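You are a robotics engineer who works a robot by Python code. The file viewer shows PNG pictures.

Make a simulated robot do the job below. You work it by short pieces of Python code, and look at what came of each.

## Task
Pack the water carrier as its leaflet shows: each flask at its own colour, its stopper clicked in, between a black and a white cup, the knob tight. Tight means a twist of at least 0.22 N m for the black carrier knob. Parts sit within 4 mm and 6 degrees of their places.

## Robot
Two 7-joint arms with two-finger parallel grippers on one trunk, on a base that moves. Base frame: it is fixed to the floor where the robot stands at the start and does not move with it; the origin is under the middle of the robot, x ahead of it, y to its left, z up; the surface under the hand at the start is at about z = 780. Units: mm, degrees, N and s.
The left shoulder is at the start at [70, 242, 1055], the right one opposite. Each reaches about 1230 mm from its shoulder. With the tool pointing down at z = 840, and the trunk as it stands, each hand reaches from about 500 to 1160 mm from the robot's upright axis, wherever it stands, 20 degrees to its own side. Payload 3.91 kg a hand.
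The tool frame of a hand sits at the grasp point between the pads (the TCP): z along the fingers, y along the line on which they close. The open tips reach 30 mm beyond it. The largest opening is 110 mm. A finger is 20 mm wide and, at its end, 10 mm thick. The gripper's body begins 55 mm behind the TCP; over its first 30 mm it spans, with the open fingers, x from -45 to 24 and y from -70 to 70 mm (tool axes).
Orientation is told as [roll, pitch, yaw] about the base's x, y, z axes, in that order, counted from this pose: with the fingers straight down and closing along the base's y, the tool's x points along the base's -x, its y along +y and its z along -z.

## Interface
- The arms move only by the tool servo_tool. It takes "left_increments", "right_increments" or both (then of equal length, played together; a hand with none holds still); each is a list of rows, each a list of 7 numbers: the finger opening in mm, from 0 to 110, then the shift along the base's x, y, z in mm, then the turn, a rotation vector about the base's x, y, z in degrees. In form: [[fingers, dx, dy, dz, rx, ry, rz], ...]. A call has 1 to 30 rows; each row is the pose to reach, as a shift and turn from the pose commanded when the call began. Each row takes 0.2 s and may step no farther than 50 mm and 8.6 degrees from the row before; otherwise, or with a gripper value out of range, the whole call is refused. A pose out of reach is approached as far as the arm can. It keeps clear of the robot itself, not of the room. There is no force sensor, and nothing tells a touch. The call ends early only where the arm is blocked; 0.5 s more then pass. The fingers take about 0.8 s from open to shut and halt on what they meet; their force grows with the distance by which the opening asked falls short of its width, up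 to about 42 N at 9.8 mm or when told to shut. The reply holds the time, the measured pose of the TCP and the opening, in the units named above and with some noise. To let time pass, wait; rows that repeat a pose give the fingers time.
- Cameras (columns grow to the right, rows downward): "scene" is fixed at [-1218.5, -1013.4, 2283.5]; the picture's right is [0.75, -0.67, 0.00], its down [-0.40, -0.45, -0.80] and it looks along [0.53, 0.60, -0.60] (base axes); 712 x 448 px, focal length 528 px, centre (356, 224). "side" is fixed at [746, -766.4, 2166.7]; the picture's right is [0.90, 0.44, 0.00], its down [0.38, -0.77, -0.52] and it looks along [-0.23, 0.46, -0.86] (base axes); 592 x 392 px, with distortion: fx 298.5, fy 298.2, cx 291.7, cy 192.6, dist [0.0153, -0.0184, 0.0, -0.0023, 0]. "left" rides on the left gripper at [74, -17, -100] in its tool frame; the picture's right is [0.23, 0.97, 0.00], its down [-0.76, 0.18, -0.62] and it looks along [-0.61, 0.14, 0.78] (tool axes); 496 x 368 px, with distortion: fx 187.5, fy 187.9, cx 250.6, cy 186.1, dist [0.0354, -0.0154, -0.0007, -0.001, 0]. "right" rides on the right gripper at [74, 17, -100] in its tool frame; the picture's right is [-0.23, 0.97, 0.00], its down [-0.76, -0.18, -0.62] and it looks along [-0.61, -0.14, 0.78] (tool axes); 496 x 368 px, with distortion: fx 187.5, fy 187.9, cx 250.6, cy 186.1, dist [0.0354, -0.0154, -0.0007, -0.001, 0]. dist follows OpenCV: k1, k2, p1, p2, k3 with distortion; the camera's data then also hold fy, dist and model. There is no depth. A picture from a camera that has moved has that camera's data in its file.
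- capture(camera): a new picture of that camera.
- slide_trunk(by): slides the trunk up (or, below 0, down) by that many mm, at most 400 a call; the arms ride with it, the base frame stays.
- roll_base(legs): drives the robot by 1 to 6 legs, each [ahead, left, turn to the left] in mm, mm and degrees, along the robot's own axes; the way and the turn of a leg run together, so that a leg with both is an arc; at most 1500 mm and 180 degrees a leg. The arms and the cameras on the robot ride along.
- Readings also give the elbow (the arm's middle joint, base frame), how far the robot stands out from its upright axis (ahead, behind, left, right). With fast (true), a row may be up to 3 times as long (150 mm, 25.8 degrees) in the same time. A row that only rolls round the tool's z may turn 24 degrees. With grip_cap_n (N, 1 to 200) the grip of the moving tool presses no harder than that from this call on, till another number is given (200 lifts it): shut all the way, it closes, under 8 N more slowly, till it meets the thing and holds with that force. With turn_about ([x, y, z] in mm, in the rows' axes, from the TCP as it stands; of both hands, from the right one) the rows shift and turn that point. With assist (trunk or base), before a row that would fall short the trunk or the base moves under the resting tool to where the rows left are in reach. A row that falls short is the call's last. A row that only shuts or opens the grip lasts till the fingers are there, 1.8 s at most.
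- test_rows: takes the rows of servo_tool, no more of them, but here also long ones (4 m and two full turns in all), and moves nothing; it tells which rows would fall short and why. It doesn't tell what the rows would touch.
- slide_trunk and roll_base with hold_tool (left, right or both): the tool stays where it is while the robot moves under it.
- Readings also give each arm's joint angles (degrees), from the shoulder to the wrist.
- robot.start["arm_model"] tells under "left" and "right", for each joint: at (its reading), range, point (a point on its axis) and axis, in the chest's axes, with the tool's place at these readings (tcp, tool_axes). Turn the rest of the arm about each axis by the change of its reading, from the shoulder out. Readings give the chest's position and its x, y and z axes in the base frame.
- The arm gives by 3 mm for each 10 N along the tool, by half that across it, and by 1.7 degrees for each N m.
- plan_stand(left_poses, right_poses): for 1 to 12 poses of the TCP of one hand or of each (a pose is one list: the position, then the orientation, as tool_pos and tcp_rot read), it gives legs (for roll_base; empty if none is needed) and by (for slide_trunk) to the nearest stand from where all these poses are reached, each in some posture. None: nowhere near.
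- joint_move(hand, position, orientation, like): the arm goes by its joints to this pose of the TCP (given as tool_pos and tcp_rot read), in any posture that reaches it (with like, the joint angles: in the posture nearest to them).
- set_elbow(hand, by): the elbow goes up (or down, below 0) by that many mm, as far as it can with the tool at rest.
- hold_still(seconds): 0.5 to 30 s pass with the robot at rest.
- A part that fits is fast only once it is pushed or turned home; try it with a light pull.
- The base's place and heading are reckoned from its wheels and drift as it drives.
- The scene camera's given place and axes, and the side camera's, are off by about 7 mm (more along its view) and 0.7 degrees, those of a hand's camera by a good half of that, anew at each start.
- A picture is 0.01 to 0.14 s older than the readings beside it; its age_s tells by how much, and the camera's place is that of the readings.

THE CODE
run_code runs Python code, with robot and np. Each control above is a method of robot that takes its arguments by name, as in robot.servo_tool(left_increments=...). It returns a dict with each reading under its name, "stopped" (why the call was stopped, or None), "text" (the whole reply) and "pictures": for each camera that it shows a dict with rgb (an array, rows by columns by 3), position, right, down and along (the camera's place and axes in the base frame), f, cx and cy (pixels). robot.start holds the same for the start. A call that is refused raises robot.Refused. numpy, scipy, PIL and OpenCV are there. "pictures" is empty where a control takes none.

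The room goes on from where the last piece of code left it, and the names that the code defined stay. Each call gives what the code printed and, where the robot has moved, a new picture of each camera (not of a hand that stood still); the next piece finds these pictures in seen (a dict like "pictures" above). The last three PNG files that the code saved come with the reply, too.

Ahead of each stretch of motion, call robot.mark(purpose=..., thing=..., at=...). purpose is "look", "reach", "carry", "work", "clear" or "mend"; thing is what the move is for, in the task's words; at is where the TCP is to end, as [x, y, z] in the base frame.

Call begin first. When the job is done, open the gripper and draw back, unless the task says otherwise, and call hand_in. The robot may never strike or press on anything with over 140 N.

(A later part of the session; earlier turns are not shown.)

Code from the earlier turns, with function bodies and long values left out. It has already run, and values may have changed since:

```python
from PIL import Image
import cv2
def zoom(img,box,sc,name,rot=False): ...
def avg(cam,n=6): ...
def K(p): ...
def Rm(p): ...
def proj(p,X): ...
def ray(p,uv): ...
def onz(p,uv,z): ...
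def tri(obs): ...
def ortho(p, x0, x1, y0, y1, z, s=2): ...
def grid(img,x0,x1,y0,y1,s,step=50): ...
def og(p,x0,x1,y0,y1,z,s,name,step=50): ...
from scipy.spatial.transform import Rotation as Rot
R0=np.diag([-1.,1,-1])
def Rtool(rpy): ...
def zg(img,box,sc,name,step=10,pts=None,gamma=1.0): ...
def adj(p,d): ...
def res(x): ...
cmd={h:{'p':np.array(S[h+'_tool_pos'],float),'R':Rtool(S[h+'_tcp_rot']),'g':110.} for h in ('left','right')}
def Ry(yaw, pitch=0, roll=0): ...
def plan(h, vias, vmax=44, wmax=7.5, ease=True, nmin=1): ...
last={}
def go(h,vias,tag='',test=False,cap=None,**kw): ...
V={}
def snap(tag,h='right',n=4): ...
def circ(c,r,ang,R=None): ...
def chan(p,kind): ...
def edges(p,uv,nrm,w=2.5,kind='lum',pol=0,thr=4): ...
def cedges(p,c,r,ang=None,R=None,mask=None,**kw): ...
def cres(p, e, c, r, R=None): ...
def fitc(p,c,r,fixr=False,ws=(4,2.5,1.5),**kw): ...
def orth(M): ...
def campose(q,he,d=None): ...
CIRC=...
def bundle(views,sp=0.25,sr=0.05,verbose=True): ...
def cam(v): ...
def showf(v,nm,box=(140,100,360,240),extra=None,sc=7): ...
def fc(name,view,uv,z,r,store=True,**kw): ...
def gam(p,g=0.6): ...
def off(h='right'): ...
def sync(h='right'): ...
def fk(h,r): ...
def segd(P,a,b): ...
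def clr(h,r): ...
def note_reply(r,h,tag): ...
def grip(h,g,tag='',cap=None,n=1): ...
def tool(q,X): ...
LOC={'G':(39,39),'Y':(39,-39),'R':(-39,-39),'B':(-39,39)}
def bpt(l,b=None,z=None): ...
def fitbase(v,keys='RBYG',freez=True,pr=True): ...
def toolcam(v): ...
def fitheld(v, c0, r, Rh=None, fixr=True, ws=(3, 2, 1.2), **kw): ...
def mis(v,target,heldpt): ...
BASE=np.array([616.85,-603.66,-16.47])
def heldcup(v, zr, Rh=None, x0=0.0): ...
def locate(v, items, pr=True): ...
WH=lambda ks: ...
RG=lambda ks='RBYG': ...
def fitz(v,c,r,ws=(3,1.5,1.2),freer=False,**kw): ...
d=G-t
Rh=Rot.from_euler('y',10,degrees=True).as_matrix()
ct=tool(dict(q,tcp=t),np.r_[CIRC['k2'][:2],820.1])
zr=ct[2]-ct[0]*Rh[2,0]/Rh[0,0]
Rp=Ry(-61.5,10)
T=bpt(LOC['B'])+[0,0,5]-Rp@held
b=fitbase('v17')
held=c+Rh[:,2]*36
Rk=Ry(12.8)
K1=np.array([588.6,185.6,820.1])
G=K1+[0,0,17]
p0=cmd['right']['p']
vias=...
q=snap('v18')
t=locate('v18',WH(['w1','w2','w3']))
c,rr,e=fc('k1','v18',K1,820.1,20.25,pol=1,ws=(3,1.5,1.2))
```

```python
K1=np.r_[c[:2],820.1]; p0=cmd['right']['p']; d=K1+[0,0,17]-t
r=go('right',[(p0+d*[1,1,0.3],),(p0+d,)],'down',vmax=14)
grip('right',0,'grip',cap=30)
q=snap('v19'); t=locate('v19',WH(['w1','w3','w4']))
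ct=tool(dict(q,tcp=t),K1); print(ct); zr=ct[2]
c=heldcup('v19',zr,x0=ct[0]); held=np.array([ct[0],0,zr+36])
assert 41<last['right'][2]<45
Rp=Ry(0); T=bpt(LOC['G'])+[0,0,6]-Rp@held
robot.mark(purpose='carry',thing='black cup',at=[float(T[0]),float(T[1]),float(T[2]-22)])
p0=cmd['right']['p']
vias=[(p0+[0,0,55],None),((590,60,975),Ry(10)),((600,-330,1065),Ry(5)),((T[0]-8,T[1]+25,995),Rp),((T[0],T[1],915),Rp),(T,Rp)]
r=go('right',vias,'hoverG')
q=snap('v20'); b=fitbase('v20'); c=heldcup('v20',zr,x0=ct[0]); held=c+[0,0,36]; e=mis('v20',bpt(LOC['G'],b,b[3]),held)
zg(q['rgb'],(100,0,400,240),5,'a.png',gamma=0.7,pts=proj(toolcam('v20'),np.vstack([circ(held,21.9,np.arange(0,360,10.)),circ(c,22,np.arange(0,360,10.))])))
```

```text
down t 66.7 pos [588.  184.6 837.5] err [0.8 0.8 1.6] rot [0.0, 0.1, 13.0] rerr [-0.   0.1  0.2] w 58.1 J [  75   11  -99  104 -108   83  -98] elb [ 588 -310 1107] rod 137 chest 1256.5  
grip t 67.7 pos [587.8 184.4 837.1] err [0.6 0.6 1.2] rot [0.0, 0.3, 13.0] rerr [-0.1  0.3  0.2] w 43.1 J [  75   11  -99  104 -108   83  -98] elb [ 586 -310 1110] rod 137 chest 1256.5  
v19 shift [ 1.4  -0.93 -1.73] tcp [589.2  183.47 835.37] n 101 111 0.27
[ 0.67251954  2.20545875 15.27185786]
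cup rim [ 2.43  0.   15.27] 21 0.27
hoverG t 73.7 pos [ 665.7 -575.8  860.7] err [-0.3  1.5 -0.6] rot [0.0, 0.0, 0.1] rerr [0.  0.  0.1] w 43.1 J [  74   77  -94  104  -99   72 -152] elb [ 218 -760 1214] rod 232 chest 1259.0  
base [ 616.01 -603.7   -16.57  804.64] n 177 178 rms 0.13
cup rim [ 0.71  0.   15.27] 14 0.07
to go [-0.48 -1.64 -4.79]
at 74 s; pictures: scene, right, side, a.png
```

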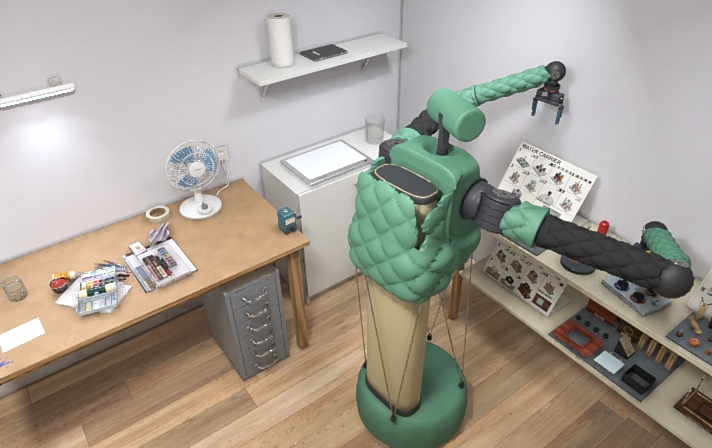

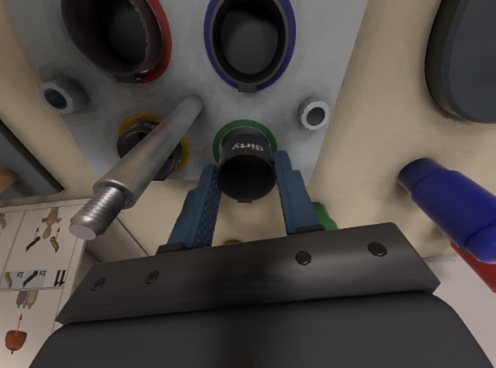

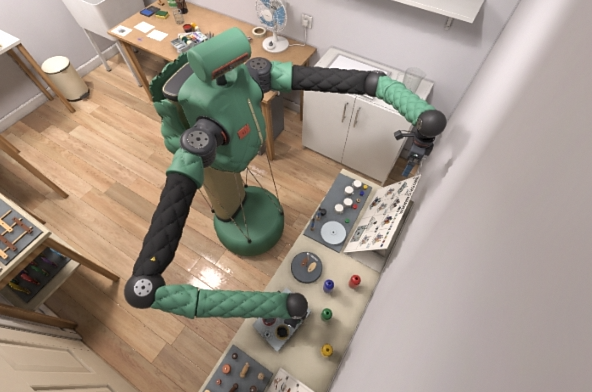

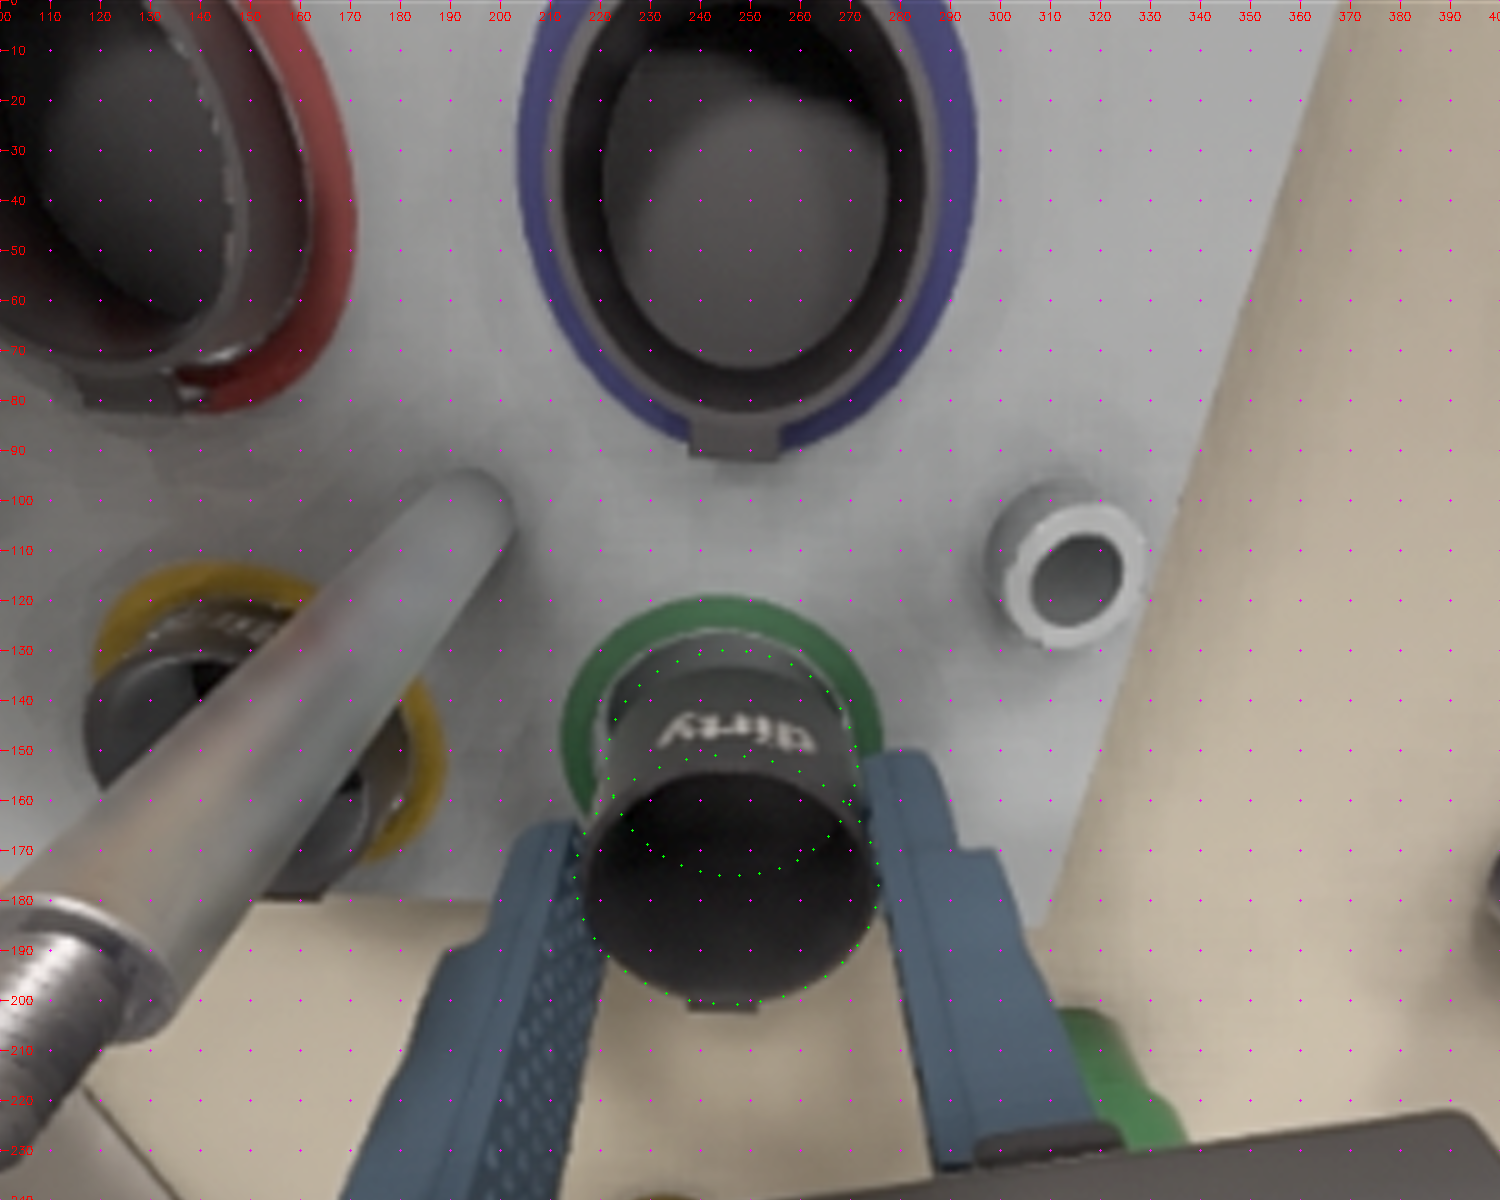

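```python
p0=cmd['right']['p']; e=np.array([-0.9,-1.6,-4.3])
r=go('right',[(p0+[e[0],e[1],e[2]+2],),(p0+[e[0],e[1],e[2]-15.5],)],'in',vmax=5.5)
q=snap('v21'); b=fitbase('v21'); c=heldcup('v21',zr,x0=c[0]); held=c+[0,0,36]; e=mis('v21',bpt(LOC['G'],b,b[3]),held)
zg(q['rgb'],(170,100,310,220),9,'a.png',gamma=0.7,pts=proj(toolcam('v21'),circ(c,22,np.arange(0,360,10.))))
zg(V['v20']['rgb'],(380,130,496,300),8,'b.png',gamma=0.7)
zg(V['v16']['rgb'],(380,100,496,250),8,'c.png',gamma=0.7)
```

```text
in t 75.3 pos [ 666.1 -578.2  840.2] err [ 1.   0.7 -1.3] rot [0.0, 0.1, 0.1] rerr [-0.   0.1  0.1] w 43.1 J [  73   77  -94  103  -99   70 -152] elb [ 224 -760 1210] rod 228 chest 1259.0  
base [ 617.38 -603.94  -16.54  803.7 ] n 147 148 rms 0.16
cup rim [ 0.7   0.   15.27] 14 0.09
to go [ 0.56  0.55 14.77]
at 75 s; pictures: scene, right, side, a.png, b.png, c.png
```

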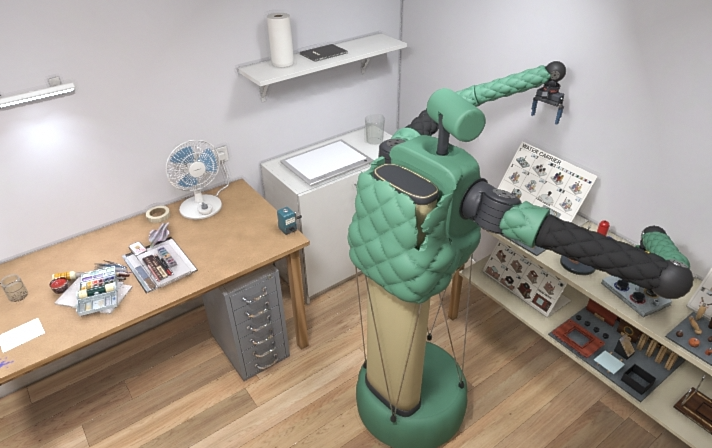

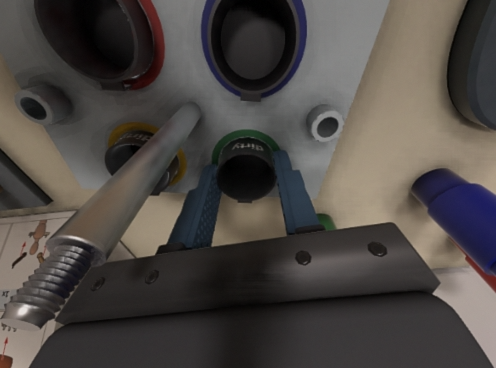

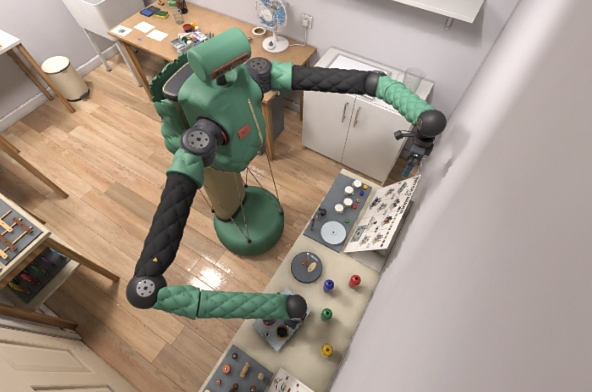

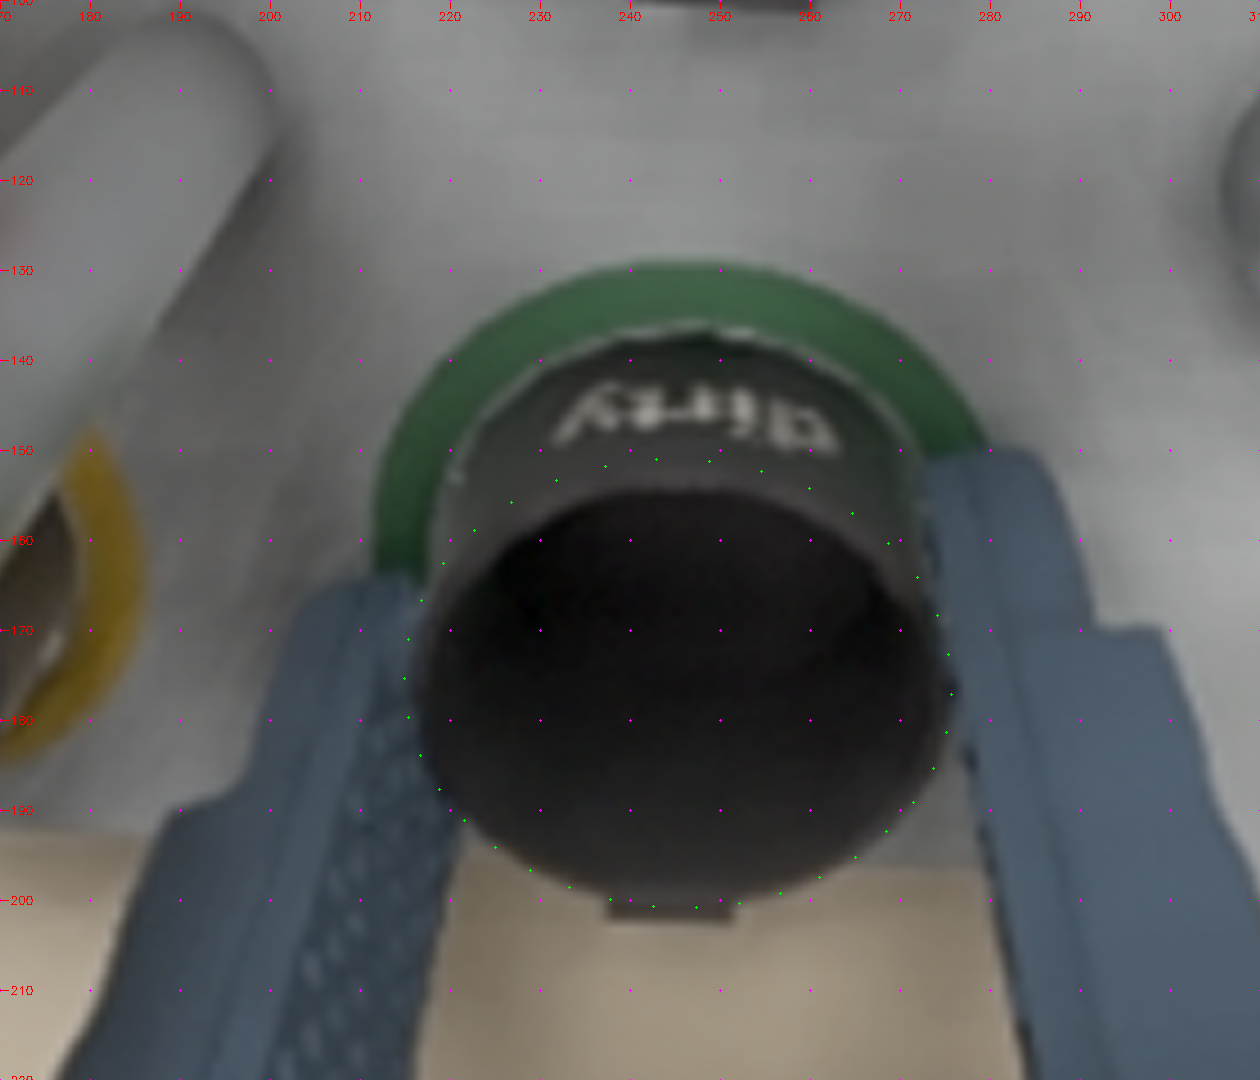

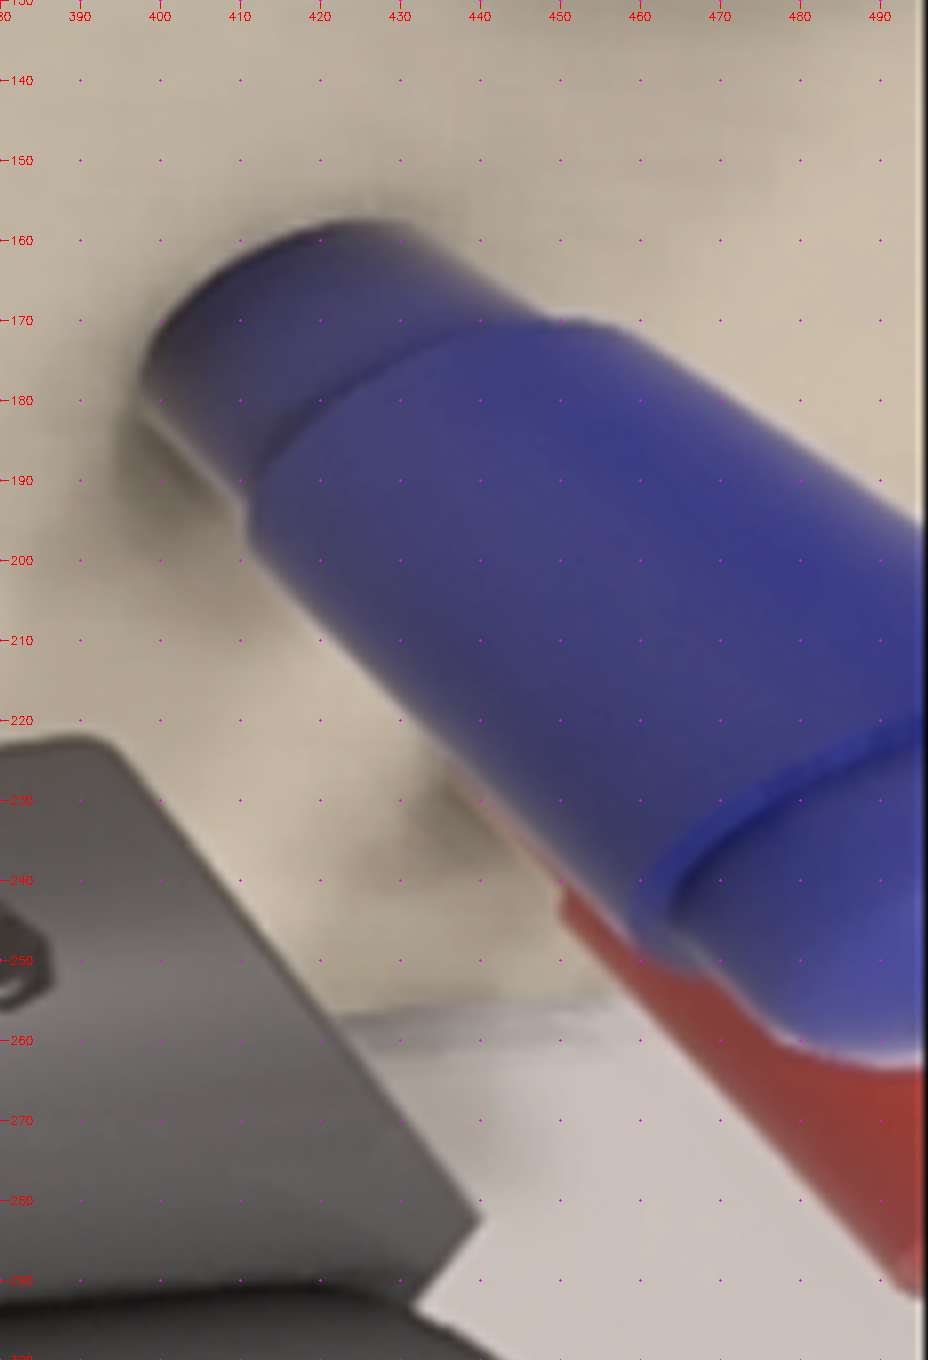

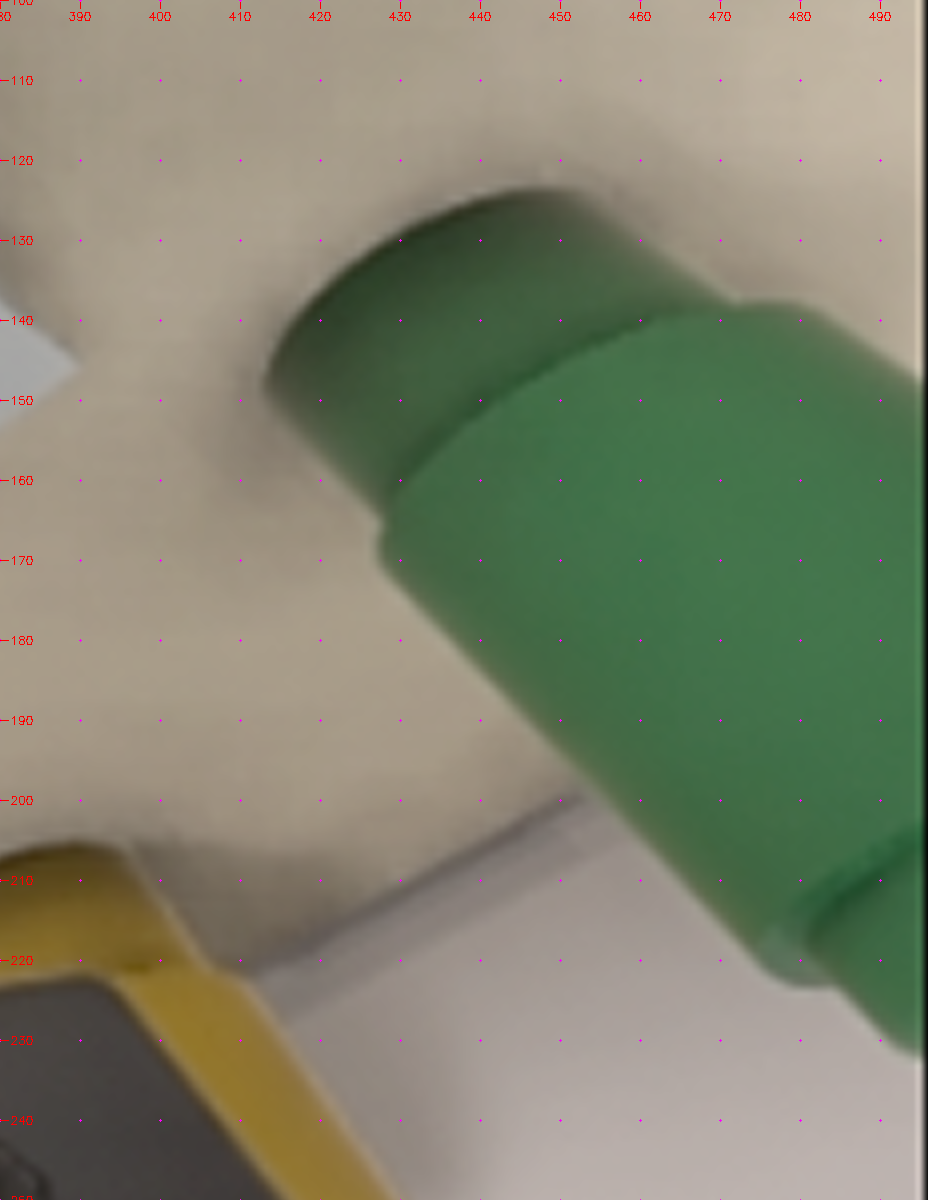

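```python
def sideview(p,c,z0,z1,hw=35,s=6):
    d=np.array(c[:2])-p['position'][:2]; d/=np.linalg.norm(d); u=np.array([d[1],-d[0],0])
    zs=np.arange(z1,z0,-1/s); ws=np.arange(-hw,hw,1/s); Z,W=np.meshgrid(zs,ws,indexing='ij')
    X=np.array([c[0],c[1],0])+W.ravel()[:,None]*u+np.c_[0*Z.ravel(),0*Z.ravel(),Z.ravel()]
    uv=proj(p,X).reshape(*Z.shape,2).astype(np.float32); im=cv2.remap(gam(p,0.7)['rgb'],uv[...,0],uv[...,1],cv2.INTER_CUBIC)
    for z in range(int(np.ceil(z0/10))*10,int(z1),10):
        r=int((z1-z)*s); cv2.putText(im,str(z),(0,r+4),0,0.4,(255,0,0),1)
        for w in range(-int(hw//10)*10,int(hw)+1,10): cv2.circle(im,(int((w+hw)*s),r),1,(255,0,255),-1)
    return im
FL={'B':np.array([743.9,-403.0]),'G':np.array([779.6,-516.4])}
FL['Y']=onz(cam('s0'),(227.3,208),884)[0][:2]; FL['R']=onz(cam('v1'),(282.8,227.4),884)[0][:2]; print(FL)
for v in('v16','v20','v21'): locate(v,RG())
ims=[sideview(cam(v),FL[k],760,910) for v,k in(('v20','B'),('v16','G'),('v7','Y'),('v1','B'))]
Image.fromarray(np.hstack(ims)).save('a.png')
```

```text
{'B': array([ 743.9, -403. ]), 'G': array([ 779.6, -516.4]), 'Y': array([ 831.46934154, -637.389294  ]), 'R': array([ 838.85588994, -333.5538869 ])}
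v16 shift [0.94 0.42 1.01] tcp [ 589.94 -552.28  859.21] n 164 167 0.2
v20 shift [ 0.84  0.01 -0.66] tcp [ 666.54 -575.79  860.04] n 178 179 0.15
v21 shift [-0.52  0.25  0.29] tcp [ 665.58 -577.95  840.49] n 150 150 0.18
at 75 s; pictures: a.png
```

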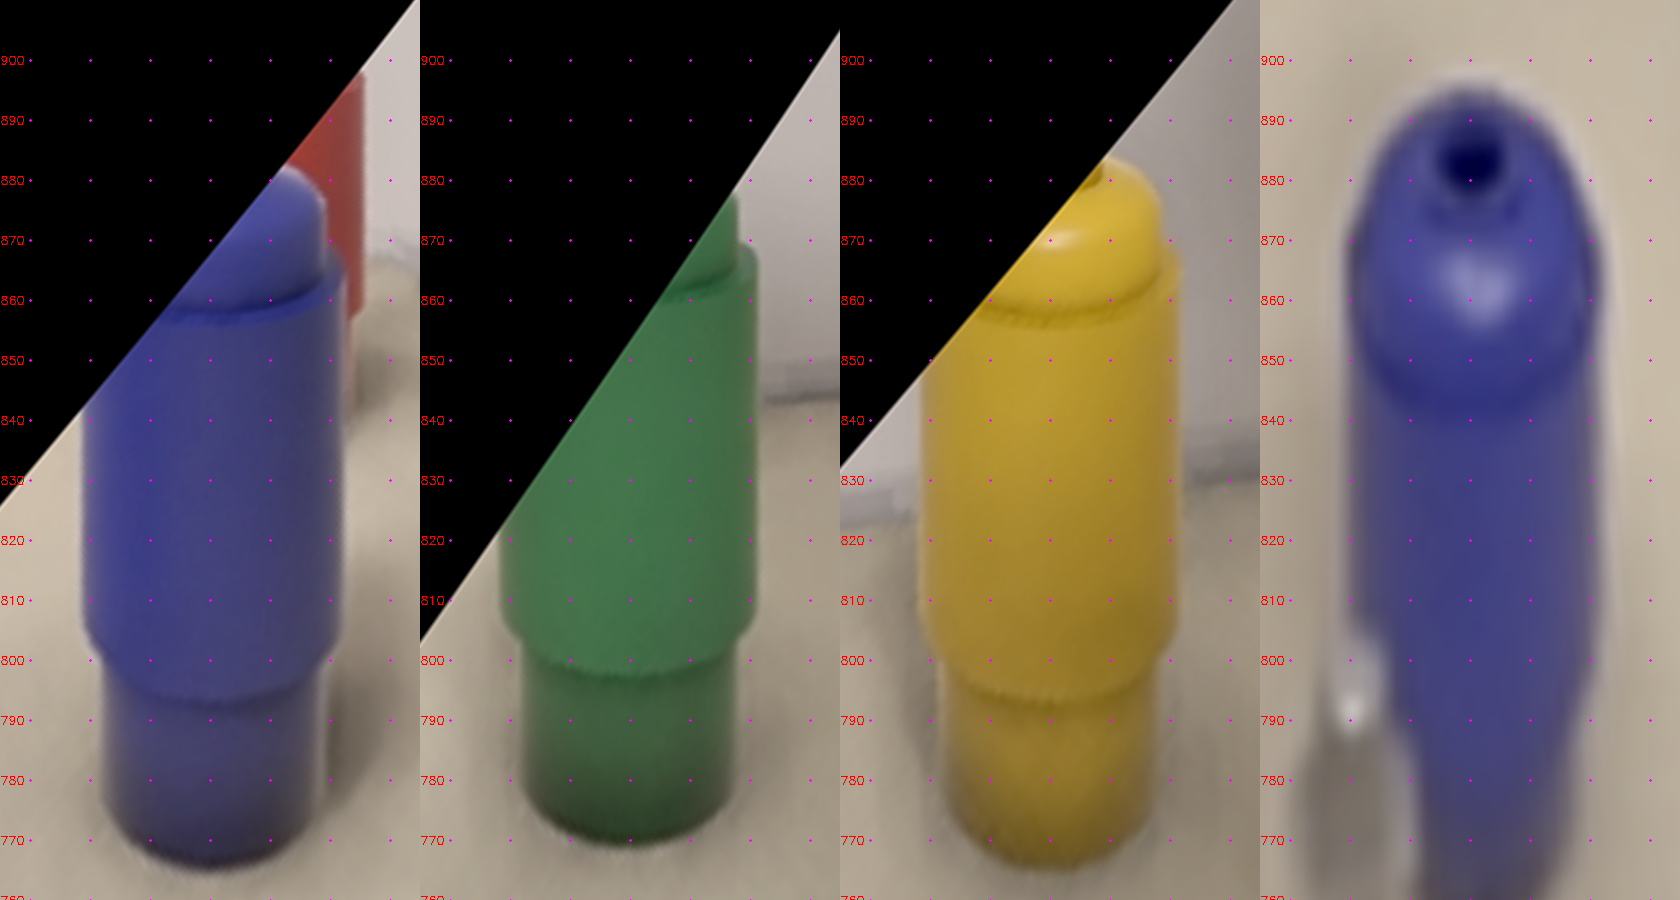

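```python
for v in('v20','v21'):
    fitz(v,bpt(LOC['B'],z=822),20.25,pol=1); 
print(bpt(LOC['B']))
ims=[sideview(cam('v21'),bpt(LOC['R']),780,860),sideview(cam('v21'),bpt(LOC['Y']),780,860),sideview(cam('v16'),bpt(LOC['Y']),780,860)]
Image.fromarray(np.hstack(ims)).save('a.png')
locate('v13',RG()); locate('v9',RG())
ims=[sideview(cam(v),BASE,890,945,hw=14,s=14) for v in('v21','v20','v13','v9')]
Image.fromarray(np.hstack(ims)).save('b.png')
for v in('v21','v20','v13','v9'): p=cam(v)['position']; print(v,p,np.linalg.norm(p[:2]-BASE[:2]))
for v,k in(('v21','R'),('v21','Y'),('v16','Y')): p=cam(v)['position']; print(v,p,np.linalg.norm(p[:2]-bpt(LOC[k])[:2]))
```

```text
circle [ 590.7  -555.61  822.01   20.25] n 48 48 0.08
circle [ 590.71 -555.63  822.13   20.25] n 46 46 0.09
[ 590.50725326 -555.20321828  804.05      ]
v13 shift [0.86 0.15 2.03] tcp [ 571.16 -627.75  838.83] n 187 190 0.15
v9 shift [ 0.35 -0.12  0.25] tcp [ 645.05 -654.52  842.95] n 209 211 0.17
v21 [ 588.48231642 -556.1661189   936.40255451] 55.32082983867242
v20 [ 589.27781954 -554.00133226  955.81445193] 56.799721985128215
v13 [ 649.66898815 -609.72594184  934.37089227] 33.37486529294471
v9 [ 626.94326712 -575.86727956  938.35943103] 29.568722499225487
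v21 [ 588.48231642 -556.1661189   936.40255451] 76.52071271506873
v21 [ 588.48231642 -556.1661189   936.40255451] 110.4525277268512
v16 [ 564.82384251 -460.4081528   940.12448575] 207.108386000421
at 75 s; pictures: a.png, b.png
```

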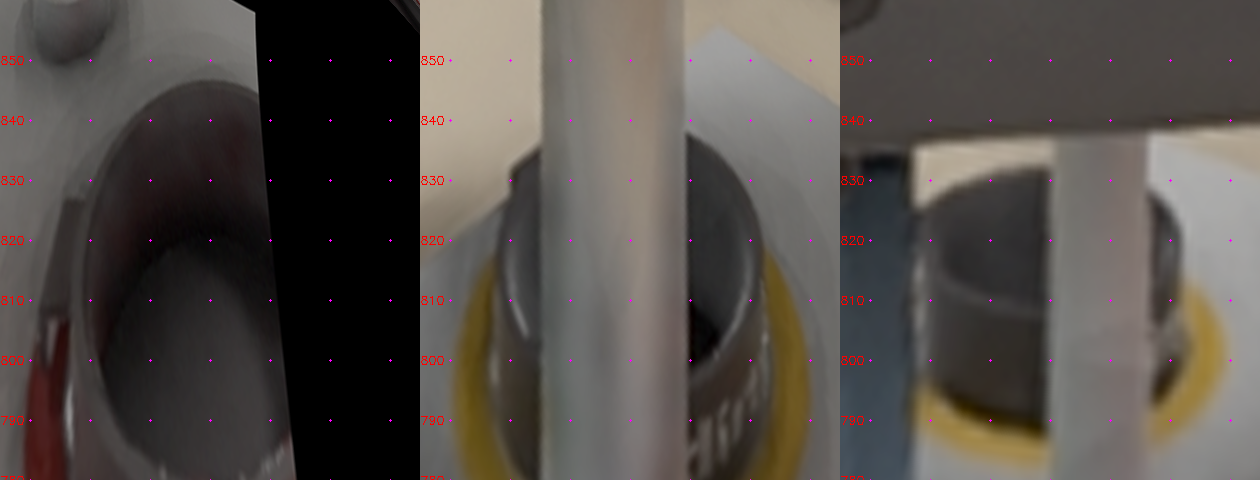

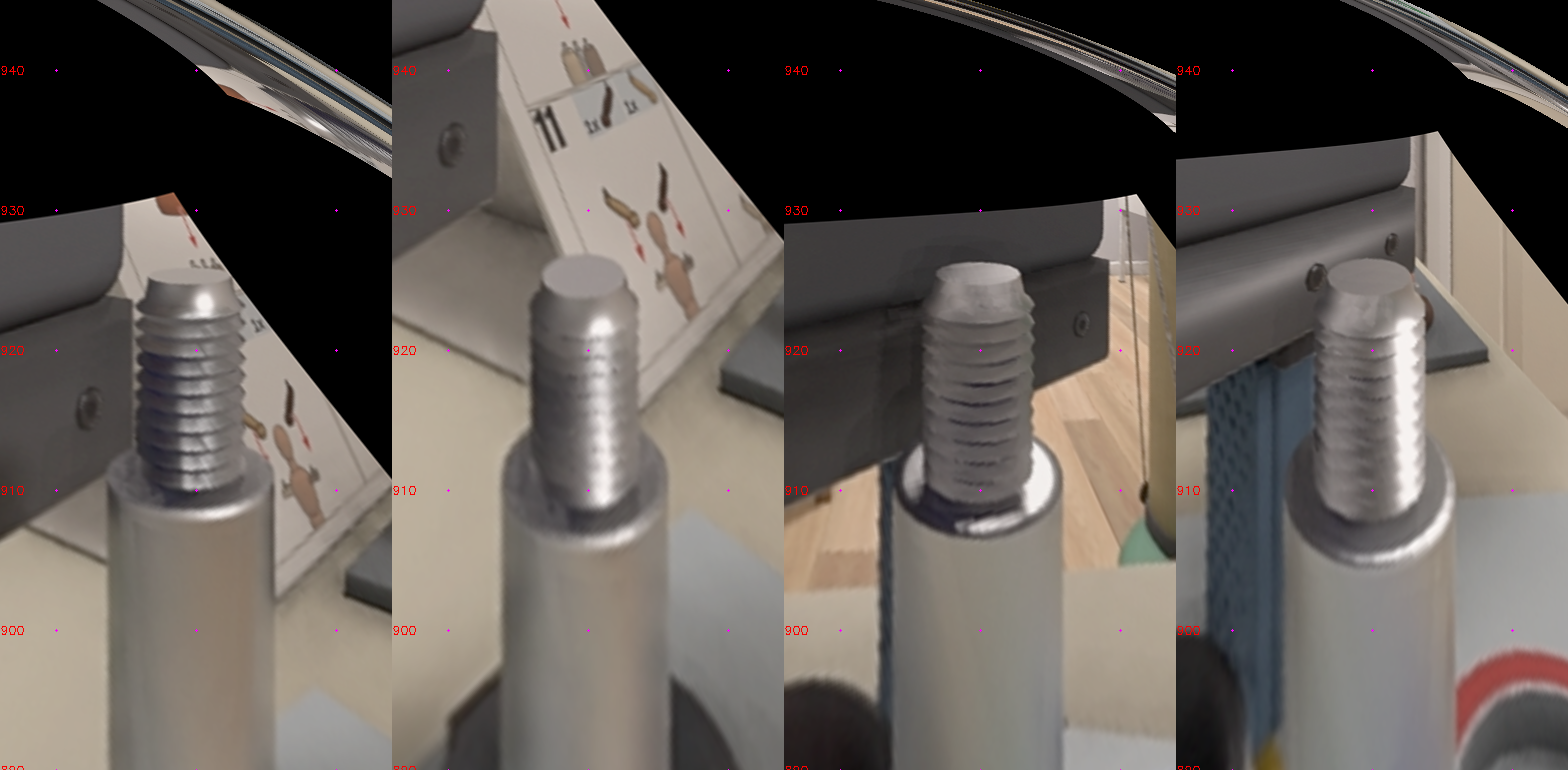

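```python
robot.mark(purpose='clear',thing='black cup',at=[668,-576,900])
grip('right',56,'open')
G=np.r_[FL['G'],875.]
robot.mark(purpose='reach',thing='green flask',at=G.tolist())
p0=cmd['right']['p']
vias=[(p0+[0,0,45],None),((700,-558,935),None,62),((G[0]-6,G[1]-3,930),None,64),((G[0],G[1],905),),(G,)]
r=go('right',vias,'flaskG',vmax=36)
q=snap('v22')
zg(q['rgb'],(170,100,330,260),7,'a.png',gamma=0.7,pts=proj(cam('v22'),np.vstack([circ([*FL['G'],z],rr,np.arange(0,360,15.)) for z,rr in((884,5.5),(866.5,21.7),(809,21.7))])))
```

```text
open t 76.3 pos [ 666.6 -578.4  840.2] err [ 1.5  0.5 -1.3] rot [0.1, 0.1, 0.1] rerr [0.1 0.1 0.1] w 56.3 J [  73   76  -94  102  -99   70 -152] elb [ 224 -760 1210] rod 229 chest 1259.0  
flaskG t 78.9 pos [ 779.8 -516.1  873.2] err [ 0.2  0.3 -1.8] rot [0.2, 0.0, 0.1] rerr [0.2 0.  0.1] w 63.0 J [  78   65  -93   93  -96   76 -151] elb [ 327 -717 1199] rod 235 chest 1255.7
at 79 s; pictures: scene, right, side, a.png
```

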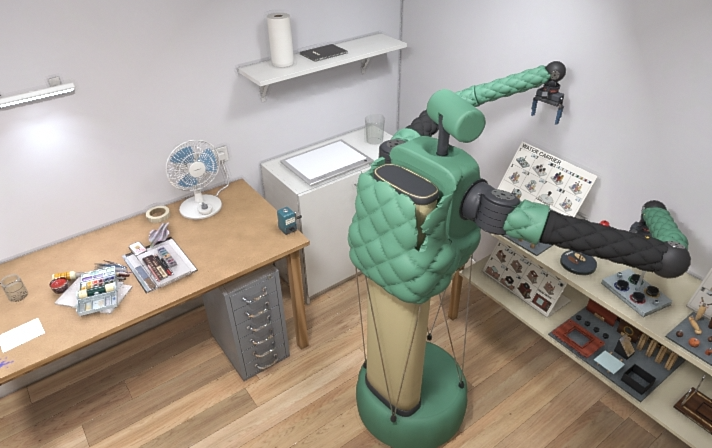

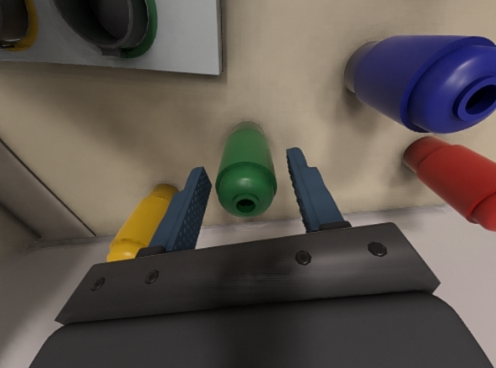

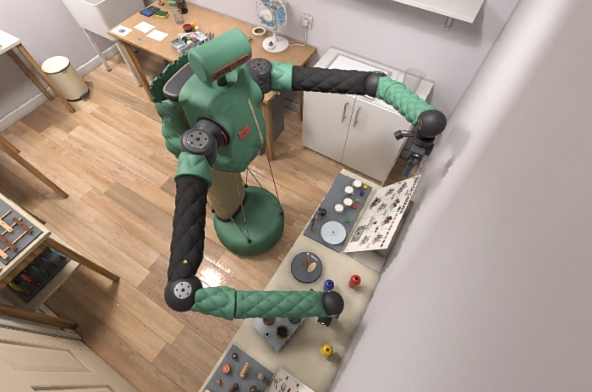

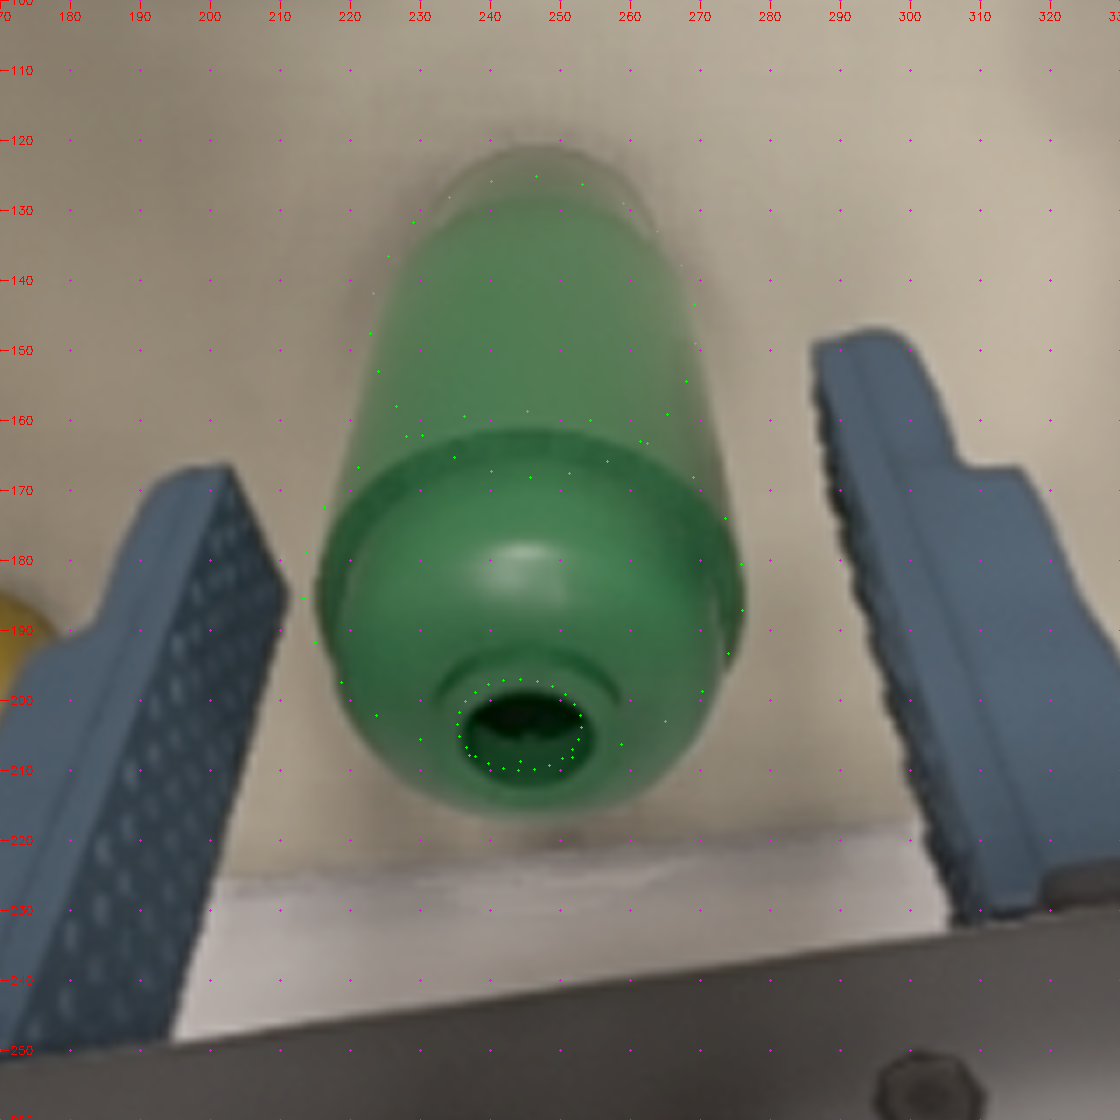

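```python
grip('right',0,'grip',cap=35)
q=snap('v23')
t=locate('v23',RG('GY'))
for v in('v22','v23'):
    fitz(v,[*FL['G'],884],5.9,pol=1,freer=False)
    p=cam(v)
    print(fitc(p,[*FL['G'],884],5.9,pol=1)[:2])
    print(fitc(p,[*FL['B'],884],5.9,pol=1)[:2])
    print(fitc(p,[*FL['G'],866.5],21,pol=1,ang=np.arange(95,266,4.))[:2])
    print(fitc(p,[*FL['G'],781],18.3,pol=1,ang=np.arange(120,220,4.),thr=2,ws=(3,2,1.5))[:2])
zg(q['rgb'],(330,20,496,150),8,'a.png',gamma=0.7)
```

```text
grip t 80.1 pos [ 779.4 -516.1  873.3] err [-0.2  0.3 -1.7] rot [0.1, -0.2, 0.0] rerr [ 0.1 -0.2  0. ] w 42.6 J [  78   65  -93   93  -97   76 -151] elb [ 327 -717 1199] rod 234 chest 1255.7  
v23 shift [-0.81 -0.35  1.47] tcp [ 778.59 -516.45  874.77] n 39 40 0.12
circle [ 780.45 -515.83  885.09    5.9 ] n 61 61 0.05
(array([ 781.45545772, -516.10659061,  884.        ]), np.float64(5.976222903429913))
(array([ 744.5800516 , -404.39351048,  884.        ]), np.float64(5.982056030685183))
(array([ 781.2558388 , -516.06780233,  866.5       ]), np.float64(21.50867379567371))
(array([ 782.57555448, -516.4131504 ,  781.        ]), np.float64(18.995759079924838))
circle [ 779.38 -515.58  886.82    5.9 ] n 61 61 0.05
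(array([ 782.02369445, -516.28208104,  884.        ]), np.float64(6.099232297353695))
(array([ 744.718217  , -402.95572806,  884.        ]), np.float64(6.095162244805565))
(array([ 782.57296795, -516.40085457,  866.5       ]), np.float64(22.713319840882328))
(array([ 783.15970362, -516.88088419,  781.        ]), np.float64(19.457778594535622))
at 80 s; pictures: scene, right, side, a.png
```

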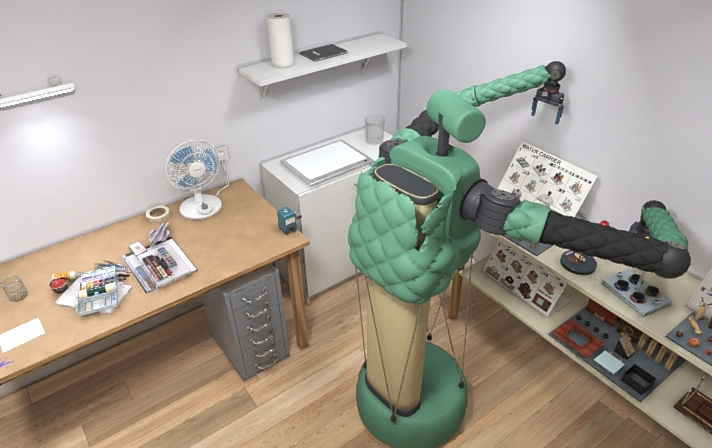

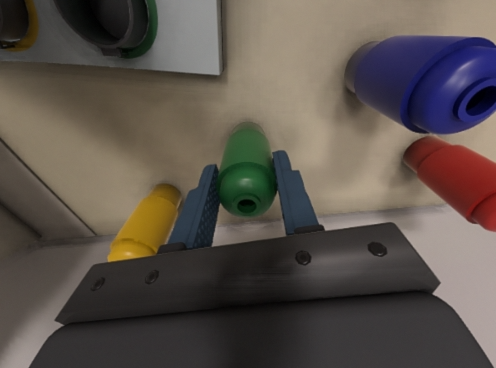

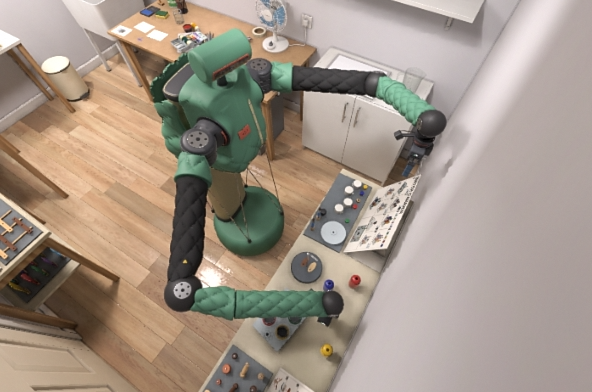

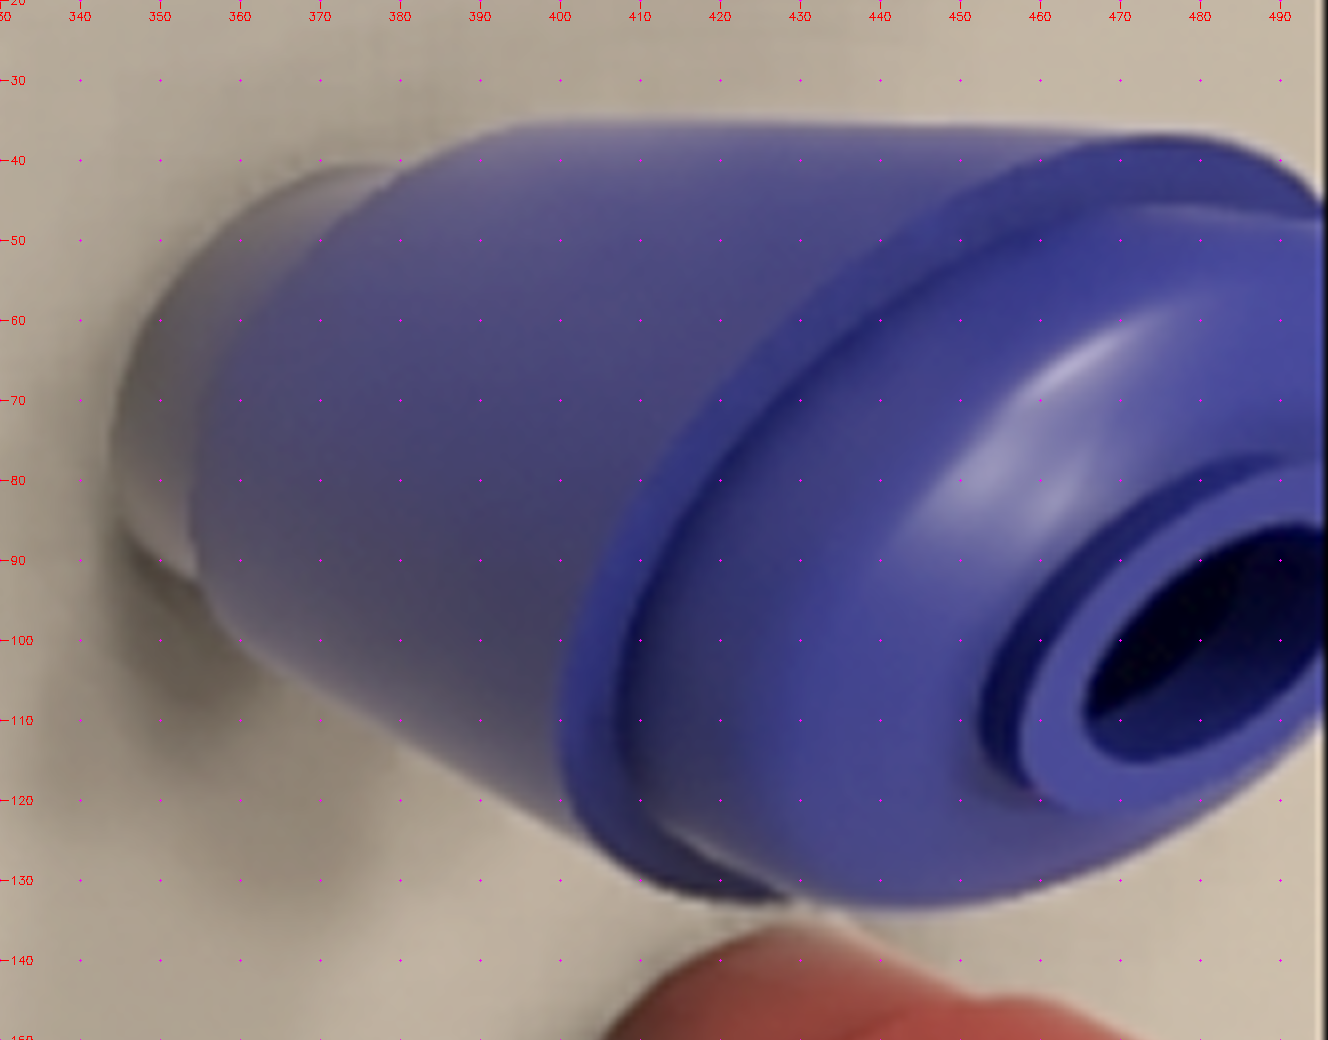

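```python
def heldflask(v,zm,x0=0.):
    c=fitheld(v,(x0,0,zm),5.98,pol=1,ws=(4,2,1.2),fixr=False); return c
zm=-10.5
c=heldflask('v23',zm,-1.8); held=np.array([c[0],0,zm+103])
Rp=Ry(0); T=bpt(LOC['G'],z=829)-Rp@held
robot.mark(purpose='carry',thing='green flask',at=[float(T[0]),float(T[1]),float(T[2]-36)])
p0=cmd['right']['p']
vias=[(p0+[0,0,35],None),((735,-540,948),),((T[0]+3,T[1]+1,940),),(T,)]
r=go('right',vias,'hoverG',vmax=34)
q=snap('v24'); t=locate('v24',RG()); c=heldflask('v24',zm,c[0]); held=np.array([c[0],0,zm+103]); e=mis('v24',bpt(LOC['G'],z=822),held)
zg(q['rgb'],(150,30,350,230),6,'a.png',gamma=0.7,pts=np.vstack([proj(toolcam('v24'),circ(held,18.3,np.arange(0,360,15.))),proj(cam('v24'),circ(bpt(LOC['G'],z=822),20.25,np.arange(0,360,5.)))]))
```

```text
held [ -2.28   0.51 -10.5 ] r 6.0 n 61 61 rms 0.06
hoverG t 82.3 pos [ 661.6 -575.8  919.8] err [-1.4  1.5 -1.7] rot [0.1, -0.1, 0.0] rerr [ 0.1 -0.1  0. ] w 42.6 J [  78   79  -92  107  -96   77 -152] elb [ 204 -768 1232] rod 259 chest 1257.4  
v24 shift [ 0.04 -0.11  1.87] tcp [ 661.64 -575.91  921.67] n 212 216 0.18
held [ -2.28   0.5  -10.5 ] r 6.0 n 61 61 rms 0.06
to go [ 1.22 -1.57 -7.17]
at 82 s; pictures: scene, right, side, a.png
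```

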